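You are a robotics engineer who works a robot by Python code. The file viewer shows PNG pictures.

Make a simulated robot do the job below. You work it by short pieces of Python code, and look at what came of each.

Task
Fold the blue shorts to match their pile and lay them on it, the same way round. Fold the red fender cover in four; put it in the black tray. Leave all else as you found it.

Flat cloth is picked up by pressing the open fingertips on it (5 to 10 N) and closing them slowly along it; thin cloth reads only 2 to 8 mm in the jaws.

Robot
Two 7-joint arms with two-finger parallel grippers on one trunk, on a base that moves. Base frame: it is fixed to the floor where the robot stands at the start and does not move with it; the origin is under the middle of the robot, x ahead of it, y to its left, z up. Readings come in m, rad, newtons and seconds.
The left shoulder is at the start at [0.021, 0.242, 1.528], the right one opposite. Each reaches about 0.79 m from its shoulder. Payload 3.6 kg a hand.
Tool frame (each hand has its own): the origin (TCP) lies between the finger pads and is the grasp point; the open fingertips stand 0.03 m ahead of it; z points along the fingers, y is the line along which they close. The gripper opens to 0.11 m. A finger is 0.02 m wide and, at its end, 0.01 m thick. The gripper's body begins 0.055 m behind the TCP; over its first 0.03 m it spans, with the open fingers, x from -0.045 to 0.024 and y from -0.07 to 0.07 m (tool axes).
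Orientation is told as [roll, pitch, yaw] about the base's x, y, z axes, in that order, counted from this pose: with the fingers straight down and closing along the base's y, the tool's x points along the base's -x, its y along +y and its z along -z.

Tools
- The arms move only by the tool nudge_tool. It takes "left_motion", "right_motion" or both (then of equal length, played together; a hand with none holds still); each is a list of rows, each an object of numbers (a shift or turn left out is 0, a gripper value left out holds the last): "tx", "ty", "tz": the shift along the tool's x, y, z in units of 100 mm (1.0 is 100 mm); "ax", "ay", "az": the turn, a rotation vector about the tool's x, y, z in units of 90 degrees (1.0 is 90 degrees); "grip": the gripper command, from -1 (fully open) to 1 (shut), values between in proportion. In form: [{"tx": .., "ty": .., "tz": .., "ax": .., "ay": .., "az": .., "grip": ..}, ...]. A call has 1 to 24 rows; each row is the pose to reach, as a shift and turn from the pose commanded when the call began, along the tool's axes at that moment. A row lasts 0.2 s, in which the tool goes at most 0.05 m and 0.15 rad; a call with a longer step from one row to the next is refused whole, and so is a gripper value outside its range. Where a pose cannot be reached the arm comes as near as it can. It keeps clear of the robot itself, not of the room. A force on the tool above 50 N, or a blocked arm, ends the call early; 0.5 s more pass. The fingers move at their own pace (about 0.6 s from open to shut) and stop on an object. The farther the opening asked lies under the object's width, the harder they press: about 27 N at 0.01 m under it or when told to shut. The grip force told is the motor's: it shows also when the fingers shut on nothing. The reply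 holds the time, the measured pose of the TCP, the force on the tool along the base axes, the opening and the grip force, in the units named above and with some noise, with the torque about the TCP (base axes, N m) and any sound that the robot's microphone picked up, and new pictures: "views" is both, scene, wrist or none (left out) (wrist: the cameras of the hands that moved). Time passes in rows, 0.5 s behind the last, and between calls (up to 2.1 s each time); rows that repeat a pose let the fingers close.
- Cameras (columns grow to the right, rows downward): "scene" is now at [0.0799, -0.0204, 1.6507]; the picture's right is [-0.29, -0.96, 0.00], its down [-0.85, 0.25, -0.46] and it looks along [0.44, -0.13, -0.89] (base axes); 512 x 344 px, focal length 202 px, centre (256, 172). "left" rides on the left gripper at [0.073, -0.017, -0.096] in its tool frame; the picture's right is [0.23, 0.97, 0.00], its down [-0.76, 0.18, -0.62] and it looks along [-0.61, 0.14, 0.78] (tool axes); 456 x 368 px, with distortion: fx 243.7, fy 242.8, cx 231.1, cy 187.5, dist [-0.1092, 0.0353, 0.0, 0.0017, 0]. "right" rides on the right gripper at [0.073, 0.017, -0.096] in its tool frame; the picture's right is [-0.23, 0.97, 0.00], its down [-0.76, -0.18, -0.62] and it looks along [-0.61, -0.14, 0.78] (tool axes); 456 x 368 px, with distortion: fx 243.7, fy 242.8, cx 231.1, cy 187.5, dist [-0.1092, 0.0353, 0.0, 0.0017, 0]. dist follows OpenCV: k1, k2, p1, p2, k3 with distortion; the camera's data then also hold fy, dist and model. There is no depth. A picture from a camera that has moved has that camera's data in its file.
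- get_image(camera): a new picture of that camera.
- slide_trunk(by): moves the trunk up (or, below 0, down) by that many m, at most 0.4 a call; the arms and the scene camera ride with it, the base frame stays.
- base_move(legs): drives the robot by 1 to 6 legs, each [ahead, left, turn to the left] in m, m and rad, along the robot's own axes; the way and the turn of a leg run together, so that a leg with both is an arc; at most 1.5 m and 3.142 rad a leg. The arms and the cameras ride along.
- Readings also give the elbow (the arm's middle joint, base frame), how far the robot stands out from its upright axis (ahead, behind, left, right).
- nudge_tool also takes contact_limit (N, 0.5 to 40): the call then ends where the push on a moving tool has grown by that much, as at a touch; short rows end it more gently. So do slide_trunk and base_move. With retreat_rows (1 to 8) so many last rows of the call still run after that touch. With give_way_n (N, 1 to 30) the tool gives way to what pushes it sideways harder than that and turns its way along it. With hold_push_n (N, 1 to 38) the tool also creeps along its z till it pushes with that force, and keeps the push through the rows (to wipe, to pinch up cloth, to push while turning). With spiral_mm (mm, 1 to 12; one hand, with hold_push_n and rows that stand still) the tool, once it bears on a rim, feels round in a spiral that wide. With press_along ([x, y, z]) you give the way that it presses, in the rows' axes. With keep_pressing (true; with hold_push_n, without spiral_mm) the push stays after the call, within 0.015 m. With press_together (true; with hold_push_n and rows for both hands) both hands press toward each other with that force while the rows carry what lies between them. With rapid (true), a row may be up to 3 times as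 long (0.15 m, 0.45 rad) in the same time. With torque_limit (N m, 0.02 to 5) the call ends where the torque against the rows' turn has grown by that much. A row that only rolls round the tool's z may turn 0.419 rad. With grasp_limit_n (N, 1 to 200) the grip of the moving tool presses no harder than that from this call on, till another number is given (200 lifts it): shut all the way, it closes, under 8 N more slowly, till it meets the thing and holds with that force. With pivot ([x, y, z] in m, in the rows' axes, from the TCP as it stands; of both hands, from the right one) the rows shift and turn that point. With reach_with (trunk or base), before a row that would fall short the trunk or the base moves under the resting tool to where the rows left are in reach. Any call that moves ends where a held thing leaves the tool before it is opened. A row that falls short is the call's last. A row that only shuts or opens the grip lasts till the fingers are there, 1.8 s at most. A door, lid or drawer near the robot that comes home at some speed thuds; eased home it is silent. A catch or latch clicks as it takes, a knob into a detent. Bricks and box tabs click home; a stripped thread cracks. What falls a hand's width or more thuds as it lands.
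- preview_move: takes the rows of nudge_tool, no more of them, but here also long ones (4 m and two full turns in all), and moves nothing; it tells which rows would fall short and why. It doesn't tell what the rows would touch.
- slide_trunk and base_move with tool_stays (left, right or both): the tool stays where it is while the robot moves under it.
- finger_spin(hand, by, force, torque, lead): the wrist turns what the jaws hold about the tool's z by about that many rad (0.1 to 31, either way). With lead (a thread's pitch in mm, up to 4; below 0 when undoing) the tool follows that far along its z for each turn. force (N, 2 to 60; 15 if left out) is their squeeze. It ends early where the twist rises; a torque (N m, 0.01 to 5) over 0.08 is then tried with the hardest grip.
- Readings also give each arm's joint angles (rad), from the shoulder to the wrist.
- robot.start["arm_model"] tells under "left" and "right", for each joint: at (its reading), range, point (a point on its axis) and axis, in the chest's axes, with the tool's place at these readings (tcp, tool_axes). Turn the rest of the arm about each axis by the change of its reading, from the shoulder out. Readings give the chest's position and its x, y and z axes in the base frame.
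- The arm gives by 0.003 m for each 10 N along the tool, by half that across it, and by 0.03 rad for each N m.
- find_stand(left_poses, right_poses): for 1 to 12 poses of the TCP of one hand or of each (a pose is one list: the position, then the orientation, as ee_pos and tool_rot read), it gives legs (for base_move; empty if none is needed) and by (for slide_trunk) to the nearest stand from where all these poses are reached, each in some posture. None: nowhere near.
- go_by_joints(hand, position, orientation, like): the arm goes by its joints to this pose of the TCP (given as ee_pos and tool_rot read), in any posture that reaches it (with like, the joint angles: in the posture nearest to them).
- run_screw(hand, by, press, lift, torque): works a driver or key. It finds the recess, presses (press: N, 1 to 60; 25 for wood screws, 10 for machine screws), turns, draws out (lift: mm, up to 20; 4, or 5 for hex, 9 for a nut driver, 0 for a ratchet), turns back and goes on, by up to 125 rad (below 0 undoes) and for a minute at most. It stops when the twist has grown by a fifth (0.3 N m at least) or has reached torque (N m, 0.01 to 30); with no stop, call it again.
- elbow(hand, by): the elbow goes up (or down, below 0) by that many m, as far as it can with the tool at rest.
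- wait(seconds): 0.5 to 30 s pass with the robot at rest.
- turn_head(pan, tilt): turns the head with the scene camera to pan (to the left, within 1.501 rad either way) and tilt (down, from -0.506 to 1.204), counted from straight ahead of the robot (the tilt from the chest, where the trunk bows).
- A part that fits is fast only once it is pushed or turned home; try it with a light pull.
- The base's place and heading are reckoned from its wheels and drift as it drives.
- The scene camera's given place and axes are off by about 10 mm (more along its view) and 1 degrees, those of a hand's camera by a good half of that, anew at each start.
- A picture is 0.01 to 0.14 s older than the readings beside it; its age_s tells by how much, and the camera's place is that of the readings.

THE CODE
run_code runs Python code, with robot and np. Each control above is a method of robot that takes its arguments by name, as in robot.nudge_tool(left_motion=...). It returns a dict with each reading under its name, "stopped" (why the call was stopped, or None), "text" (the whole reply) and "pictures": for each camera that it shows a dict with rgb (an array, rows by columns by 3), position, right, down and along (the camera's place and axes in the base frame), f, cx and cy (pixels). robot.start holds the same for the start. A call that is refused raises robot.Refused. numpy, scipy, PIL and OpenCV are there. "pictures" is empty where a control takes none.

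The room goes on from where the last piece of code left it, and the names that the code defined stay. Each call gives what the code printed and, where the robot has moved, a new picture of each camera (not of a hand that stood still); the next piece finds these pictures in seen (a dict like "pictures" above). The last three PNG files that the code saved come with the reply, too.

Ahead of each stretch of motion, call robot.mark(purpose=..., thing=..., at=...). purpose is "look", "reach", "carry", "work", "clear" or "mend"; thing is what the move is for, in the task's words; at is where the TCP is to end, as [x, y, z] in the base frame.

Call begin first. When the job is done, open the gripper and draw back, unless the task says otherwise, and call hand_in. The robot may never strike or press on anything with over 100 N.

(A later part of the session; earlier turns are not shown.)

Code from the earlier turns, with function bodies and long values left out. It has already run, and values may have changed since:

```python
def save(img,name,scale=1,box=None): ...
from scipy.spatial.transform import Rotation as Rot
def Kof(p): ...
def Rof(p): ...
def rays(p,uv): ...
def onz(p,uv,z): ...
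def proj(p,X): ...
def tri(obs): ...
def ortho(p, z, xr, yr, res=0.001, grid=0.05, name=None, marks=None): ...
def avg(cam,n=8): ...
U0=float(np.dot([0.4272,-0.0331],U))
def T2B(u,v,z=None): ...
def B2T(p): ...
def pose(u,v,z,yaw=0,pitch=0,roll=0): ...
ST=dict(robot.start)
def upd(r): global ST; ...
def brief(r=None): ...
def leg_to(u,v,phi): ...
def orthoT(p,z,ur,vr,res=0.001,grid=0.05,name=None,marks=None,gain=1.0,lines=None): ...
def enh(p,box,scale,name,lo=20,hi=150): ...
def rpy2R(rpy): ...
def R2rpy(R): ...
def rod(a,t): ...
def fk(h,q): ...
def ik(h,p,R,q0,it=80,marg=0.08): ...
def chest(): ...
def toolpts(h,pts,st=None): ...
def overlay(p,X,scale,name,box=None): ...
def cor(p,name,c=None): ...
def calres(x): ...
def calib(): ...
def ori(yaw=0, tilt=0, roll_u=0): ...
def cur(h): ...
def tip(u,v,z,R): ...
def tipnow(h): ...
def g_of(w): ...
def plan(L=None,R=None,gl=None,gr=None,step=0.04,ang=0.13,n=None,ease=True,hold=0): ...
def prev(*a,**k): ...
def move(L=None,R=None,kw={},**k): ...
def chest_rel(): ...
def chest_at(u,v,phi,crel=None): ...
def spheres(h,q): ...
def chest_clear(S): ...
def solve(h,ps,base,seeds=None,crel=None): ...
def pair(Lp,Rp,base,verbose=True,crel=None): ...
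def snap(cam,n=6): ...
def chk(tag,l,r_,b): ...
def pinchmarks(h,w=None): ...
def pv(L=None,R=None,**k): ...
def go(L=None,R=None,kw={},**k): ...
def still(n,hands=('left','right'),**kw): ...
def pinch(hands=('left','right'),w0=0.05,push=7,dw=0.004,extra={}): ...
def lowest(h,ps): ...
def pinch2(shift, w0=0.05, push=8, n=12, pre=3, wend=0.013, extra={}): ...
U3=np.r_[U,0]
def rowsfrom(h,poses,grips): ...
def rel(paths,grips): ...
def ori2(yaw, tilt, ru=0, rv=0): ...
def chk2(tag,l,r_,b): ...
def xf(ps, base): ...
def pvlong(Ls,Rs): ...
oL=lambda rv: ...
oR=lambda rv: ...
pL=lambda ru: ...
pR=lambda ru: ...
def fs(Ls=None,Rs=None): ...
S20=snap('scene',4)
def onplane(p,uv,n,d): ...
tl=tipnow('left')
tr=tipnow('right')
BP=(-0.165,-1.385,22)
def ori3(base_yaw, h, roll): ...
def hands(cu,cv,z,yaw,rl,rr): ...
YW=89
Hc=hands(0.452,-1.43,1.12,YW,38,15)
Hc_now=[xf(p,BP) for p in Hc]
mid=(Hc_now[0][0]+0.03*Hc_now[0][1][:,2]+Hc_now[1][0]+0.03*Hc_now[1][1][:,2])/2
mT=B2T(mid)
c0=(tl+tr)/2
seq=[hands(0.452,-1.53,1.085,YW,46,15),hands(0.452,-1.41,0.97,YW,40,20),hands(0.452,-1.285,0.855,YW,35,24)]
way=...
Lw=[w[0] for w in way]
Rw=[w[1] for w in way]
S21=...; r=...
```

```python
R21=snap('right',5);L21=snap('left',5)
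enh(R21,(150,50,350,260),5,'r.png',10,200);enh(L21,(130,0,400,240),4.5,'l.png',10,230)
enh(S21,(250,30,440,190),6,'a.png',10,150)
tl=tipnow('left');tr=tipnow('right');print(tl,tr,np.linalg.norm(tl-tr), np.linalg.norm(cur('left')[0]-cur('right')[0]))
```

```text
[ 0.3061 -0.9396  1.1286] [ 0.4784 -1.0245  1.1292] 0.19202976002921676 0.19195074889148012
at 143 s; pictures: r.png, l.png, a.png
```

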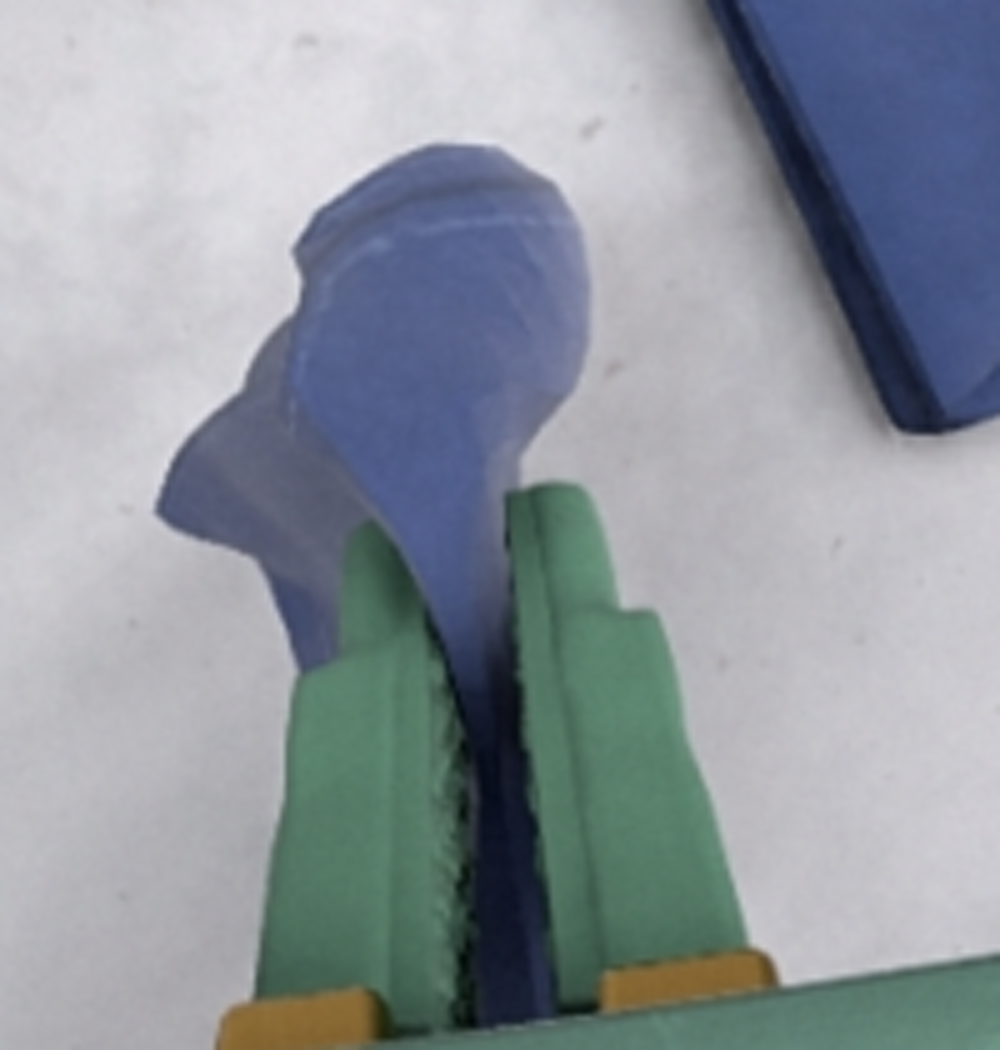

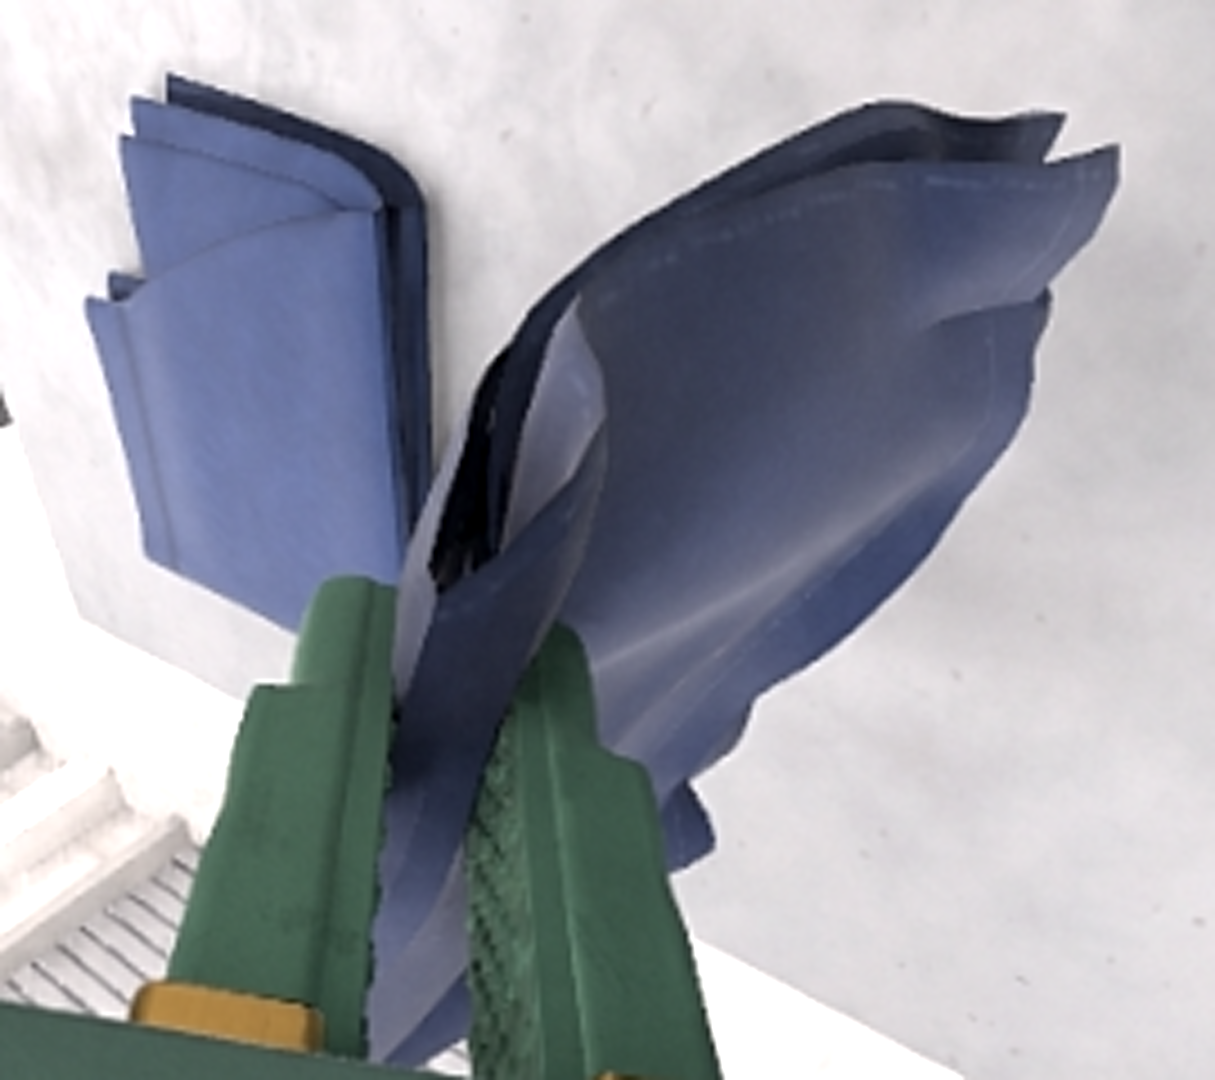

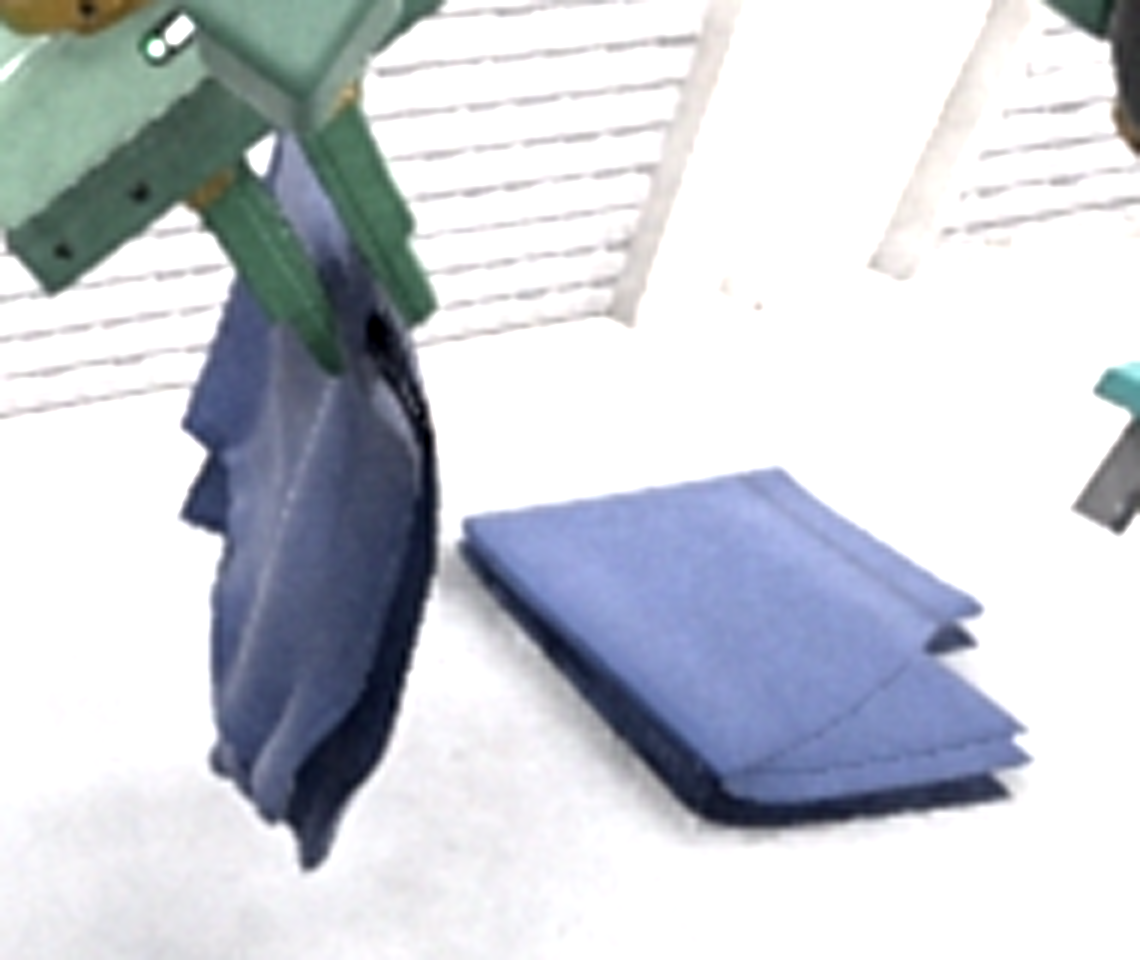

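```python
l_=lambda x,y:(130+x/4.5-.5,y/4.5-.5); s_=lambda x,y:(250+x/6-.5,30+y/6-.5)
for nm,ob in dict(hem=[(L21,l_(120,137)),(S21,s_(1027,731)),(R21,(411,92))],wn=[(L21,l_(86,299)),(S21,s_(983,607)),(R21,(423,29))],
                  wf=[(L21,l_(146,555)),(S21,s_(780,468))],fn=[(L21,l_(378,209)),(S21,s_(724,778)),(R21,(338,133))],
                  bot=[(L21,l_(167,74)),(S21,s_(1012,797))],tabcorner=[(L21,l_(80,612)),(S21,(972/2.5-.5,235/2.5-.5))]).items():
    X,e=tri(ob); print(nm,B2T(X),round(X[2],4),e)
print('far fold corner',B2T(onz(S21,s_(466,521),0.83)))
# lowest point of the hanging packet: hem corner seen by left and scene
X,e=tri([(L21,l_(1063,114)),(S21,s_(314,870))]);print(B2T(X),X[2],e)
```

```text
hem [ 0.3185 -1.4307] 0.8368 [array([ 1.9, -3.7]), array([-1.1, -1.9]), array([ 2. , -1.3])]
wn [ 0.4128 -1.5051] 0.8397 [array([ 2.1, -2.7]), array([-0.7, -1.7]), array([ 2.6, -1.5])]
wf [ 0.6537 -1.6116] 0.7909 [array([ 2. , -0.8]), array([ 1.1, -1.6])]
fn [ 0.3431 -1.243 ] 0.8373 [array([ 1.6, -2.3]), array([-0.7, -1.1]), array([ 1.3, -0.7])]
bot [ 0.3061 -1.4569] 0.7836 [array([ 1.6, -0.1]), array([ 1.1, -0.8])]
tabcorner [ 0.7785 -1.7987] 0.7777 [array([ 1.9, -1.2]), array([ 0.9, -2. ])]
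far fold corner [ 0.6123 -1.2701]
[ 0.2722 -0.9351] 0.9481923291873156 [array([-1.4, -1. ]), array([-0.7,  0. ])]
at 143 s; pictures: none, as the robot has not moved
```

```python
r=upd(robot.base_move(legs=[leg_to(-0.168,-1.372,np.radians(22))])); brief(r)
S22=snap('scene',5);R22=snap('right',4);L22=snap('left',4)
save(S22['rgb'],'a.png',2.5)
orthoT(S22,0.837,(0.25,0.72),(-1.65,-1.15),res=0.0006,name='b.png',gain=1.5);
orthoT(R22,0.837,(0.25,0.72),(-1.65,-1.15),res=0.0006,name='r.png',gain=1.5);
```

```text
stopped: None | t 148.2 base [0.5515, -1.2744, 0.632] T [-0.1595 -1.3661]
left T [ 0.3509 -1.3791] z 1.1511 rot [-0.689, -0.269, 0.457] F [4.0, 1.7, 0.6] w 0.0111 gf 18.1 elb [ 0.111  -1.0435] 1.245
right T [ 0.5415 -1.3992] z 1.1565 rot [0.281, 0.37, -2.806] F [-2.4, 0.0, -2.1] w 0.0078 gf 21.4 elb [ 0.318 -1.576] 1.221
at 151 s; pictures: scene, right, left, a.png, b.png, r.png
```

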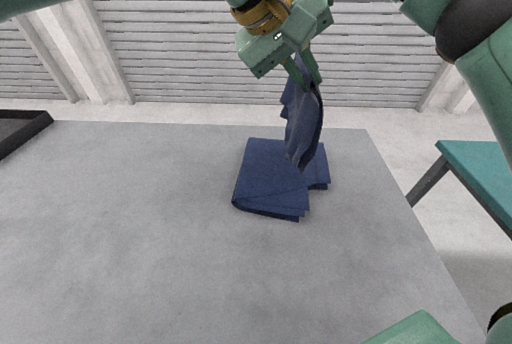

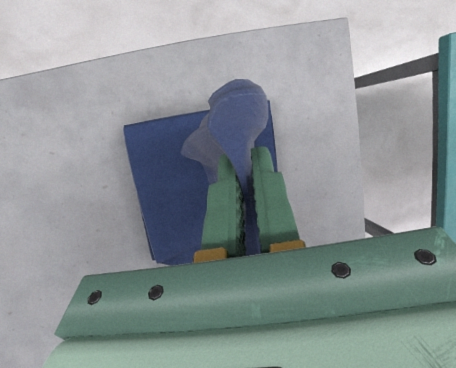

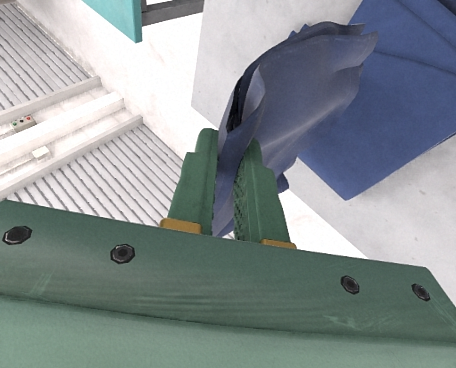

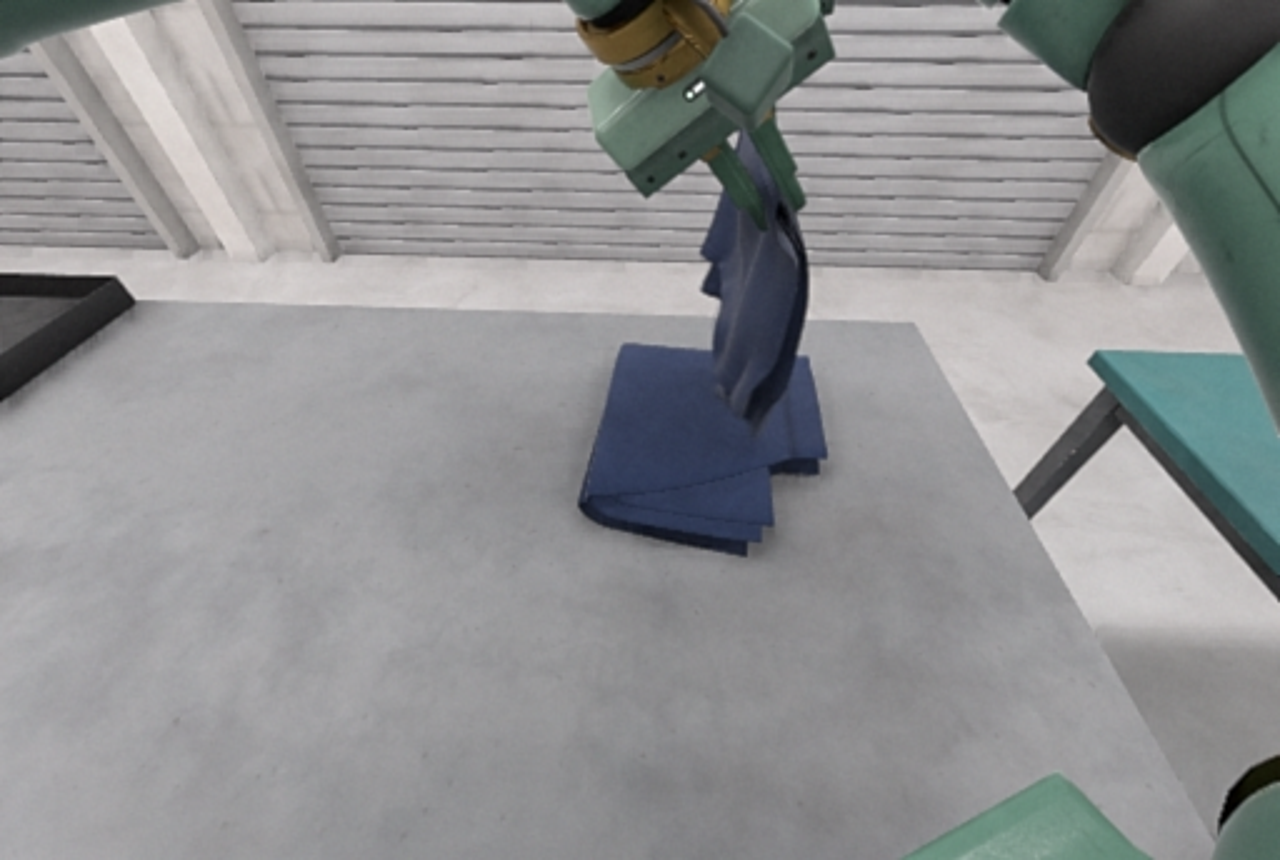

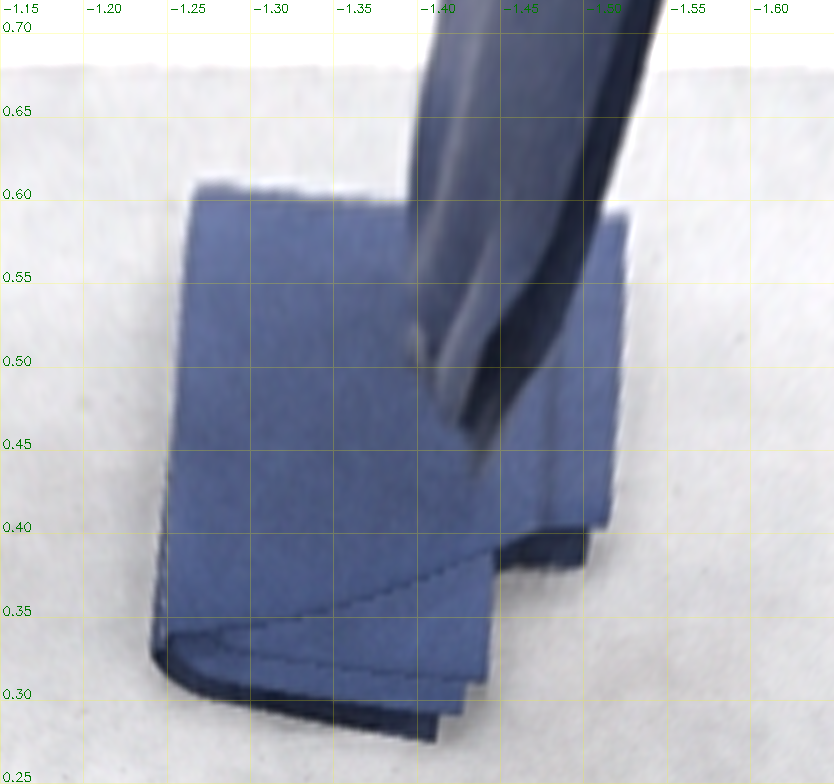

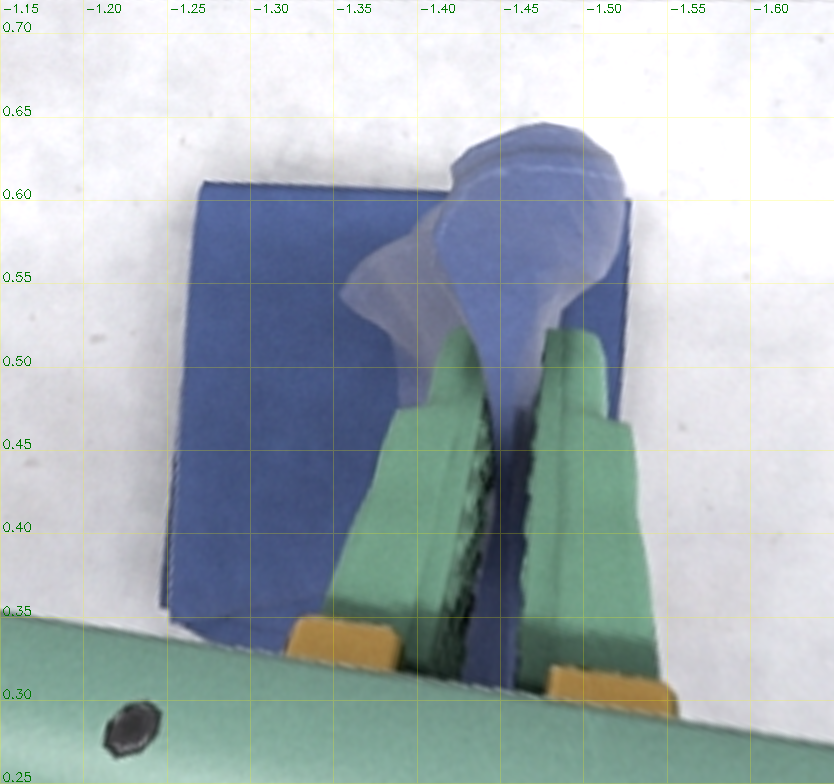

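```python
for a,b in(((182,152),s_(182,426)),((182,152),s_(182,517))):
    X,e=tri([(R22,a),(S22,b)]);print(B2T(X),X[2],e)
for a,b in((l_(715,860),s_(182,426)),(l_(715,860),s_(182,517)),(l_(1118,146),s_(270,820)),(l_(1063,114),s_(314,870))):
    X,e=tri([(L22,a),(S22,b)]);print('L',B2T(X),X[2],e)
def hands(cu,cv,z,yaw,rl,rr,half=0.094):
    a=np.radians(-93.4+yaw); d=half*np.array([np.cos(a),np.sin(a)])
    return tip(cu-d[0],cv-d[1],z,ori3(yaw,'left',rl)),tip(cu+d[0],cv+d[1],z,ori3(yaw,'right',rr))
def lay(v,z,rl,rr): return hands(0.455+0.07*(v+1.286),v,z,89.4,rl,rr)
for v0,rl in((-1.535,48),(-1.545,52),(-1.555,55)):
    seq=[lay(v0,1.11,rl,18),lay(v0+0.03,1.07,rl-2,18),lay(-1.41,0.98,42,20),lay(-1.33,0.895,36,24),lay(-1.286,0.862,33,26)]
    print(v0,pvlong([s[0] for s in seq],[s[1] for s in seq]))
print(lowest('left',seq[-1][0]),lowest('right',seq[-1][1]))
```

```text
[ 0.5581 -1.363 ] 1.0022321240917191 [array([-0.8,  0.1]), array([0.3, 0. ])]
[ 0.554  -1.3638] 0.9575648950214575 [array([ 1.6, -0.2]), array([-0.7, -0.1])]
L [ 0.4343 -1.3545] 1.0642752661068775 [array([1.2, 1.7]), array([0.9, 0.2])]
L [ 0.5791 -1.3642] 0.9439602600232484 [array([-1.2, -2.1]), array([-1.2, -0.5])]
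L [ 0.3192 -1.3858] 0.9818829092024443 [array([0.1, 0.1]), array([0., 0.])]
L [ 0.3292 -1.4056] 0.9470919821797953 [array([-1.6, -1.2]), array([-0.8,  0. ])]
-1.535 every row is in reach
-1.545 every row is in reach
-1.555 every row is in reach
(np.float64(0.884), np.float64(0.924)) (np.float64(0.887), np.float64(0.978))
at 151 s; pictures: scene
```

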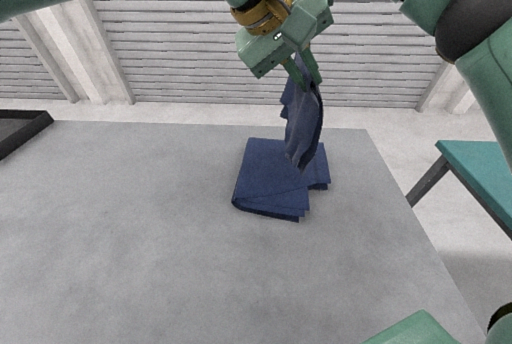

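```python
for v0,rl in((-1.575,60),(-1.565,58),(-1.555,55)):
    s1=[lay(-1.50,1.125,48,17),lay(v0,1.10,rl,18),lay(v0,1.075,rl,18)]
    s2=[lay(v0+0.045,1.02,rl-4,18),lay(-1.43,0.958,45,20)]
    t=pvlong([s[0] for s in s1+s2],[s[1] for s in s1+s2]); print(v0,t)
    t2=pv([s[0] for s in s1],[s[1] for s in s1],step=0.025); print(t2)
    if 'every row' in t and 'every row' in t2: break
r=go([s[0] for s in s1],[s[1] for s in s1],step=0.025)
S23=snap('scene',3); enh(S23,(220,30,420,240),5,'a.png',10,150)
```

```text
-1.575 every row is in reach
every row is in reach
stopped: None | t 153.7 base [0.5515, -1.2745, 0.632] T [-0.1595 -1.3662]
left T [ 0.3312 -1.544 ] z 1.0893 rot [-1.071, -0.175, 0.526] F [2.1, 1.4, 2.2] w 0.0108 gf 17.8 elb [ 0.1358 -1.1304] 1.1829
right T [ 0.5172 -1.572 ] z 1.1021 rot [0.337, 0.368, -2.803] F [-0.1, 0.4, -1.8] w 0.0078 gf 21.3 elb [ 0.2738 -1.7311] 1.1789
["left joints allow a turn about the tool's z of: [4.538, -2.094]", "right joints allow a turn about the tool's z of: [4.712, -1.745]"]
at 155 s; pictures: scene, right, left, a.png
```

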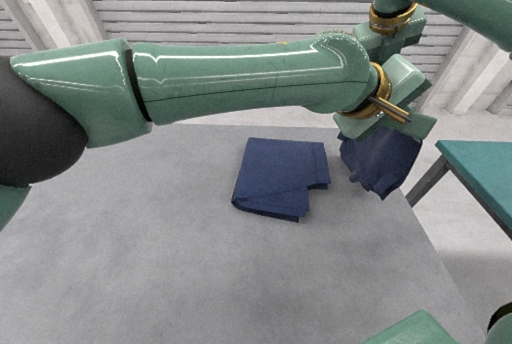

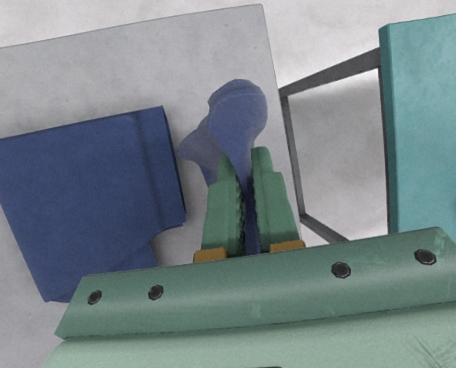

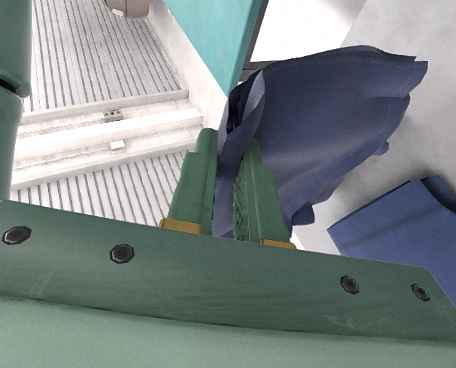

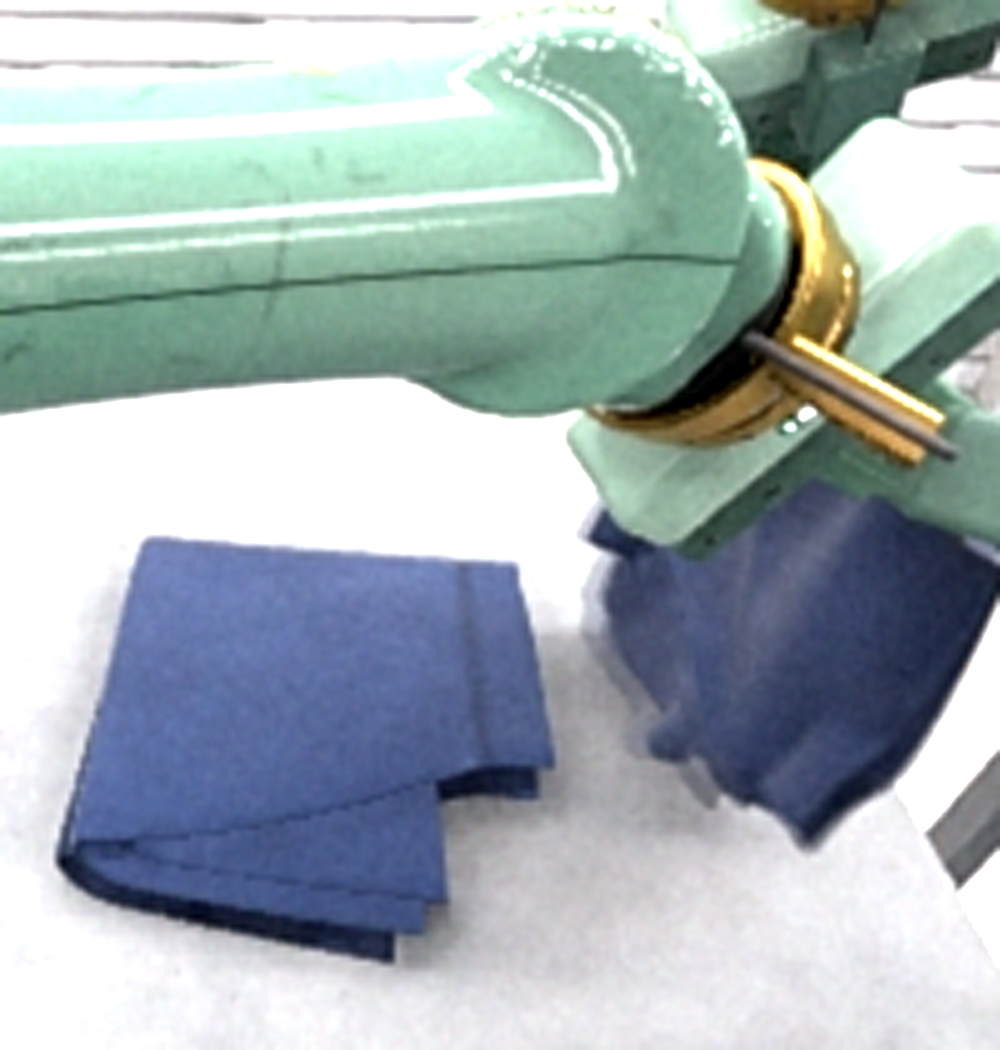

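```python
s2=[lay(-1.535,1.015,55,18),lay(-1.47,0.965,49,19),lay(-1.405,0.935,43,21)]
r=go([s[0] for s in s2],[s[1] for s in s2],step=0.04)
S23=snap('scene',3); enh(S23,(220,60,420,240),5,'a.png',10,150)
R23=snap('right',3);L23=snap('left',3)
enh(R23,(60,0,400,270),3.5,'r.png',10,170);enh(L23,(130,0,456,270),3.5,'l.png',10,200)
```

```text
stopped: None | t 158.8 base [0.5515, -1.2745, 0.632] T [-0.1595 -1.3662]
left T [ 0.3422 -1.3792] z 0.9545 rot [-0.784, -0.251, 0.456] F [1.1, 0.8, 2.0] w 0.0108 gf 18.1 elb [ 0.1272 -1.0176] 1.1492
right T [ 0.529  -1.4012] z 0.9601 rot [0.396, 0.353, -2.773] F [0.7, 0.0, -1.4] w 0.0078 gf 21.5 elb [ 0.3306 -1.5974] 1.128
["left joints allow a turn about the tool's z of: [4.363, -2.443]", "right joints allow a turn about the tool's z of: [4.363, -1.745]"]
at 161 s; pictures: scene, right, left, a.png, r.png, l.png
```

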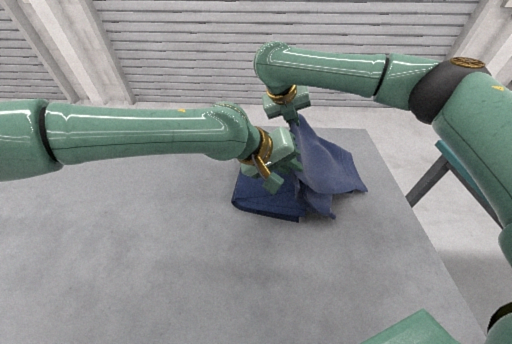

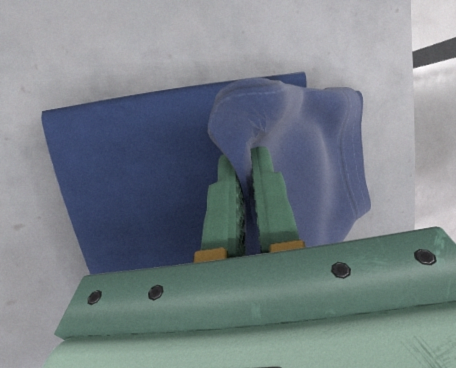

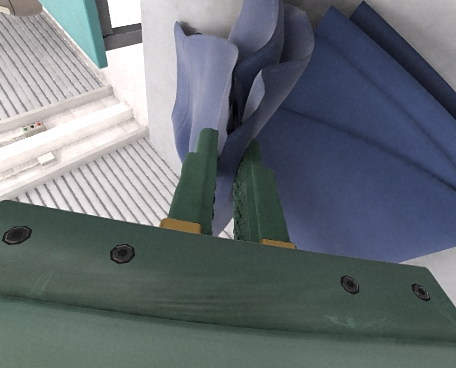

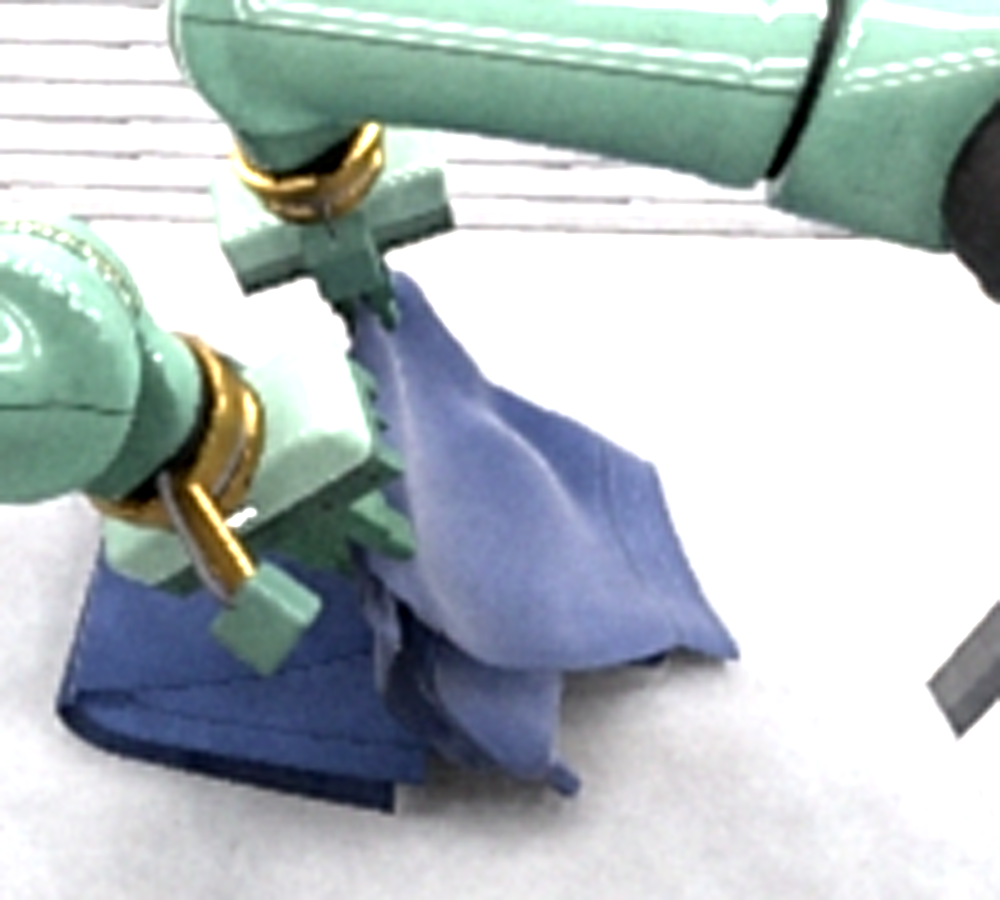

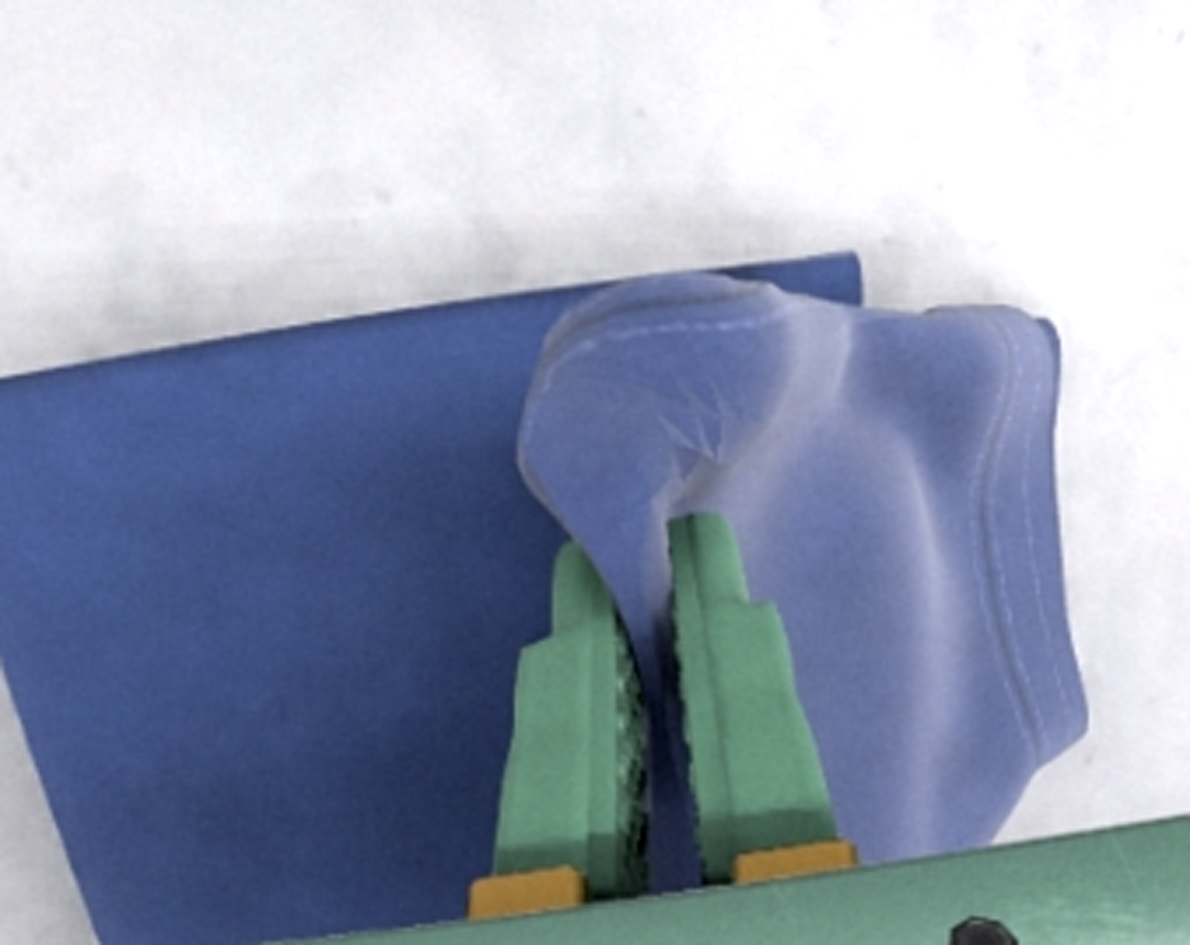

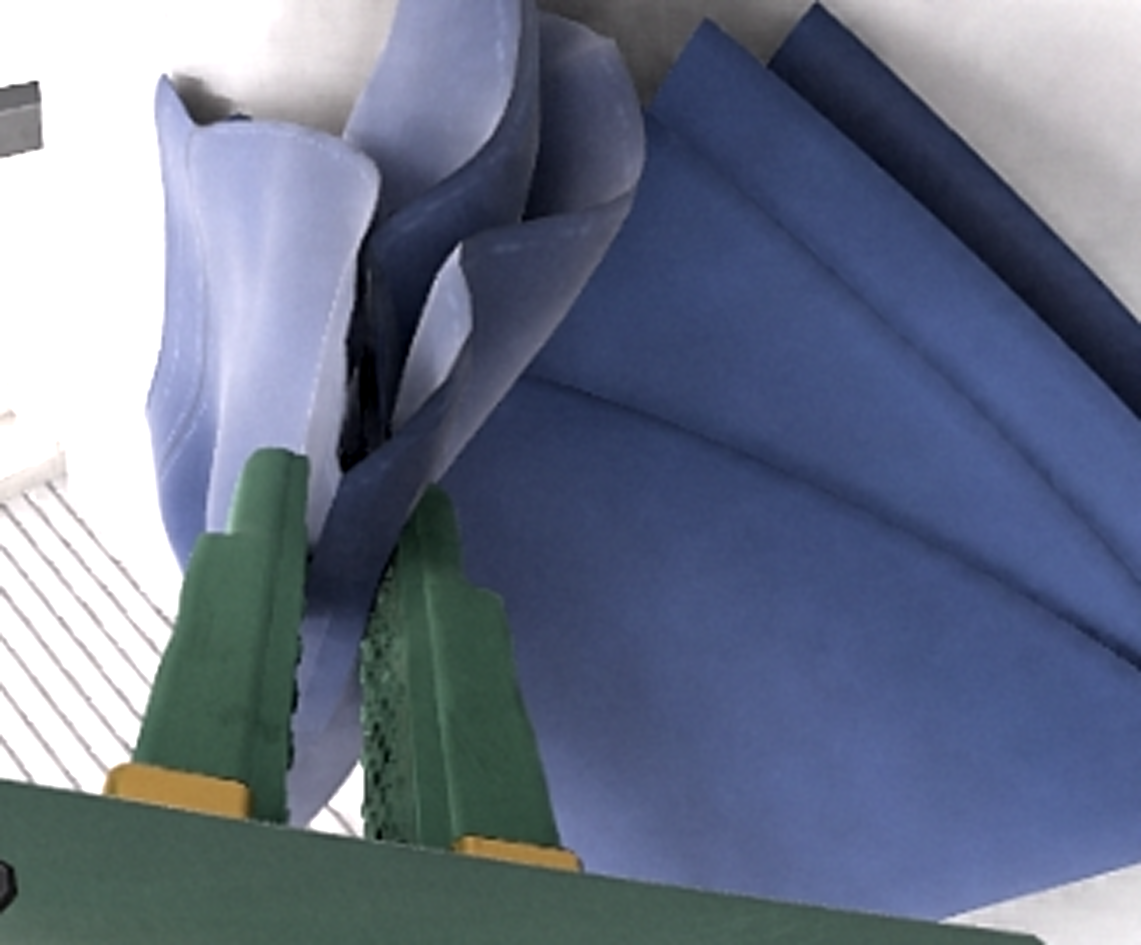

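```python
def lay(v,z,rl,rr,du=0.0): return hands(0.455+du+0.07*(v+1.286),v,z,89.4,rl,rr)
s3=[lay(-1.345,0.895,38,24,0.005),lay(-1.29,0.866,34,27,0.007)]
r=go([s[0] for s in s3],[s[1] for s in s3],step=0.025)
S24=snap('scene',4);R24=snap('right',3);L24=snap('left',3)
enh(S24,(180,80,380,240),6,'a.png',10,150)
orthoT(R24,0.845,(0.3,0.7),(-1.65,-1.15),res=0.0006,name='r.png',gain=1.5);
enh(L24,(100,0,456,270),3.5,'l.png',10,200)
```

```text
stopped: None | t 162.6 base [0.5515, -1.2745, 0.632] T [-0.1595 -1.3662]
left T [ 0.358 -1.267] z 0.8892 rot [-0.621, -0.285, 0.415] F [0.8, 0.4, 1.3] w 0.0108 gf 17.8 elb [ 0.1058 -0.9632] 1.122
right T [ 0.544  -1.2842] z 0.8914 rot [0.499, 0.342, -2.744] F [1.1, -0.5, -1.0] w 0.0078 gf 21.4 elb [ 0.3086 -1.4392] 1.0861
["left joints allow a turn about the tool's z of: [4.189, -2.618]", "right joints allow a turn about the tool's z of: [4.538, -1.396]"]
at 164 s; pictures: scene, right, left, a.png, r.png, l.png
```

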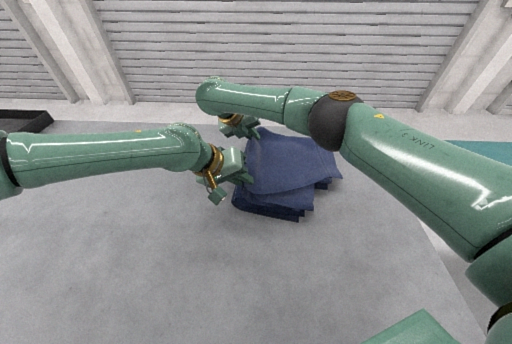

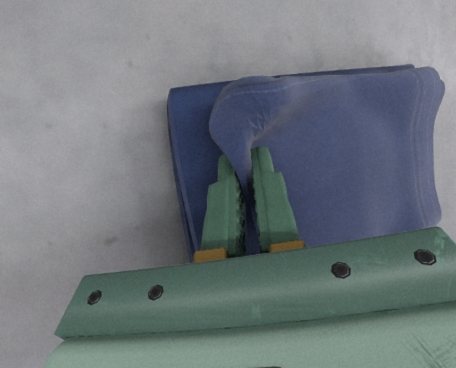

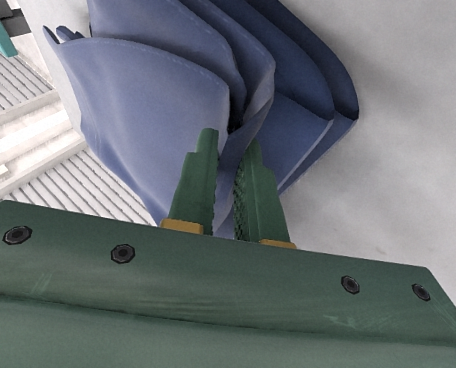

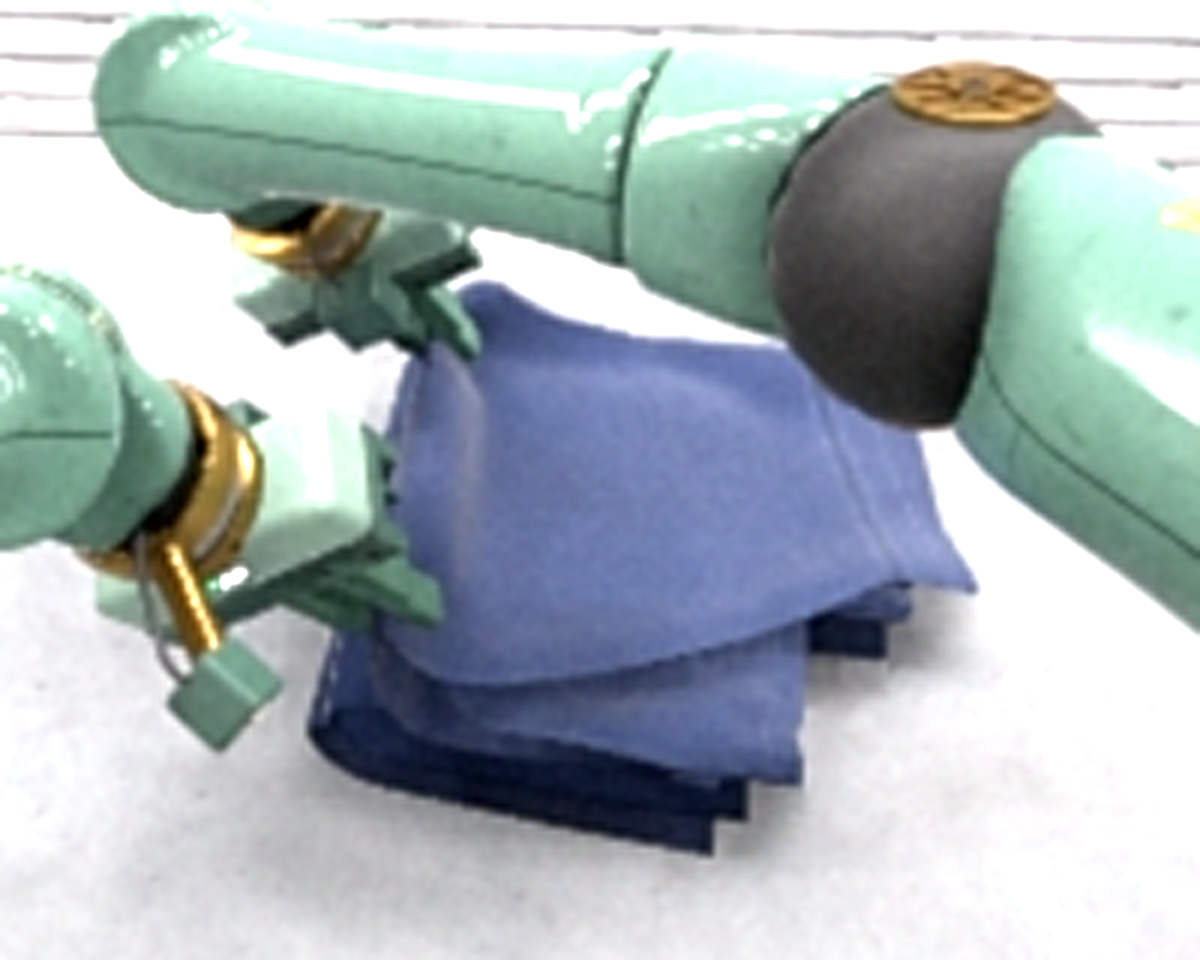

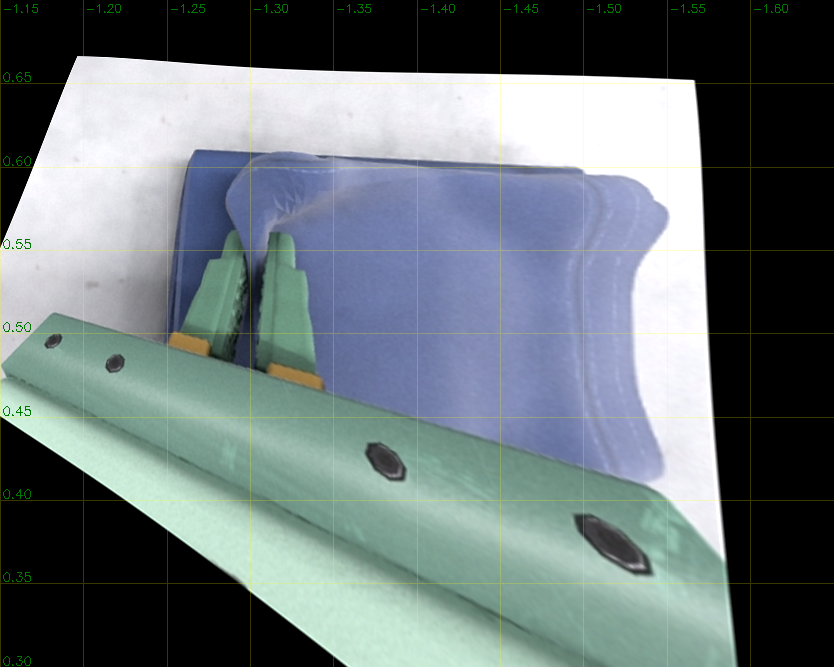

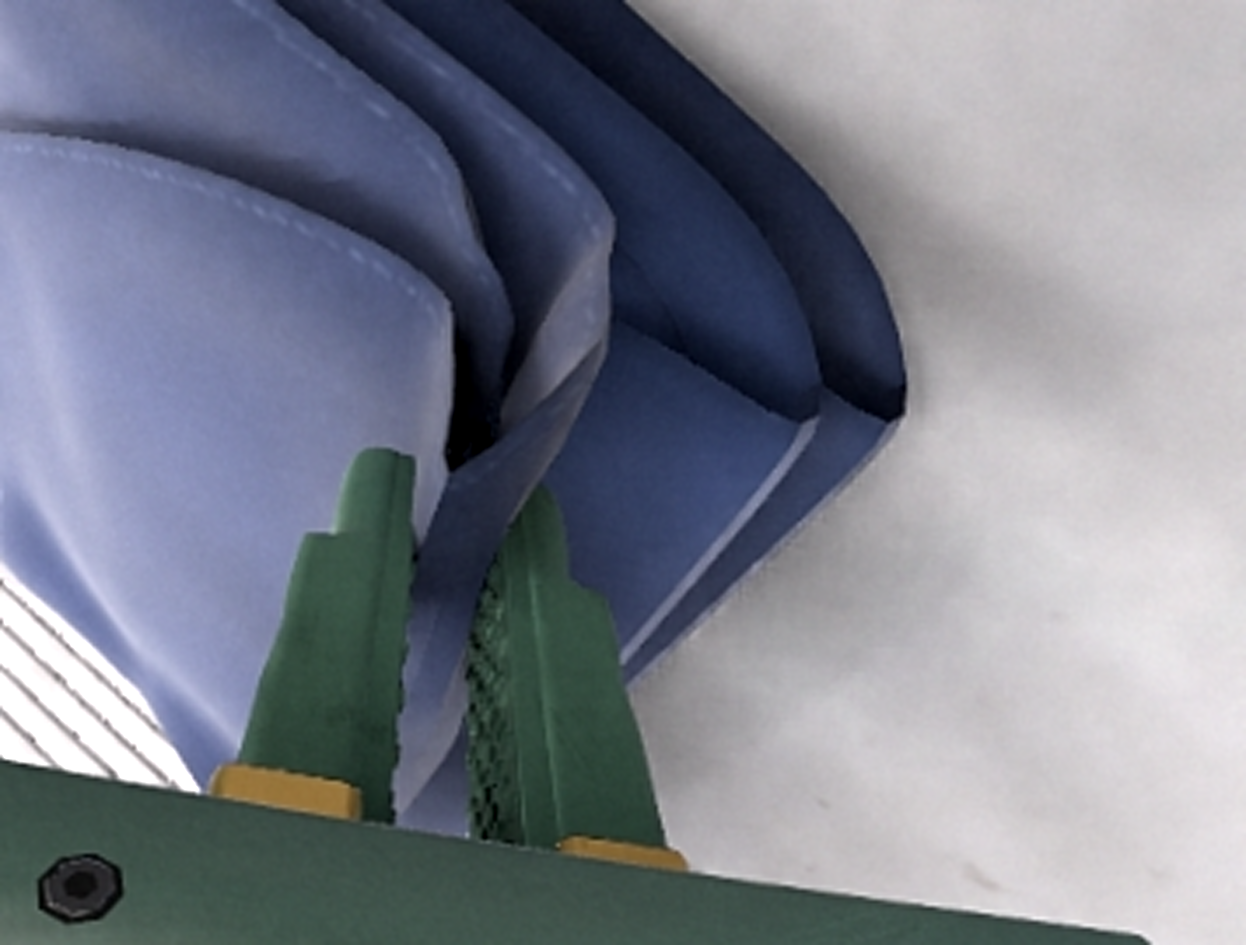

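```python
e=lay(-1.278,0.857,38,28,0.007)
r=go([e[0]],[e[1]],n=3,ease=False)
if r:
    robot.mark(purpose='clear',thing='folded blue shorts',at=list(T2B(0.33,-1.19,0.95)))
    pts=[lay(-1.277,0.858,38,28,0.007),lay(-1.275,0.860,38,27,0.007),lay(-1.262,0.866,37,23,0.004),lay(-1.243,0.878,33,17,0.0),lay(-1.228,0.90,28,11,-0.01),lay(-1.22,0.93,22,6,-0.03)]
    r=rel({'left':[p[0] for p in pts],'right':[p[1] for p in pts]},[0.026,0.038,0.04,0.04,0.04,0.04])
    S25=snap('scene',6);R25=snap('right',4);L25=snap('left',4)
    enh(S25,(200,100,380,240),6.5,'a.png',10,150)
    orthoT(R25,0.85,(0.3,0.7),(-1.65,-1.15),res=0.0006,name='r.png',gain=1.5);
    enh(L25,(0,0,456,270),2.8,'l.png',10,200)
```

```text
stopped: None | t 165.9 base [0.5515, -1.2745, 0.632] T [-0.1595 -1.3662]
left T [ 0.3589 -1.2546] z 0.8800 rot [-0.696, -0.278, 0.444] F [1.0, 0.2, 1.8] w 0.0108 gf 17.2 elb [ 0.0959 -0.9486] 1.1009
right T [ 0.546  -1.2715] z 0.8814 rot [0.518, 0.339, -2.742] F [1.2, -0.8, -0.4] w 0.0078 gf 21.7 elb [ 0.2939 -1.4103] 1.0801
["left joints allow a turn about the tool's z of: [4.014, -2.618]", "right joints allow a turn about the tool's z of: [4.538, -1.396]"]
stopped: None | t 168.3 base [0.5515, -1.2745, 0.632] T [-0.1595 -1.3662]
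left T [ 0.3251 -1.2041] z 0.9566 rot [-0.41, -0.323, 0.355] F [0.3, 0.9, 1.6] w 0.0408 gf 0.1 elb [ 0.0731 -0.9279] 1.1979
right T [ 0.5116 -1.2237] z 0.9583 rot [0.119, 0.38, -2.876] F [0.5, 0.6, -0.7] w 0.0408 gf 0.0 elb [ 0.3202 -1.4677] 1.121
at 168 s; pictures: scene, right, left, a.png, r.png, l.png
```

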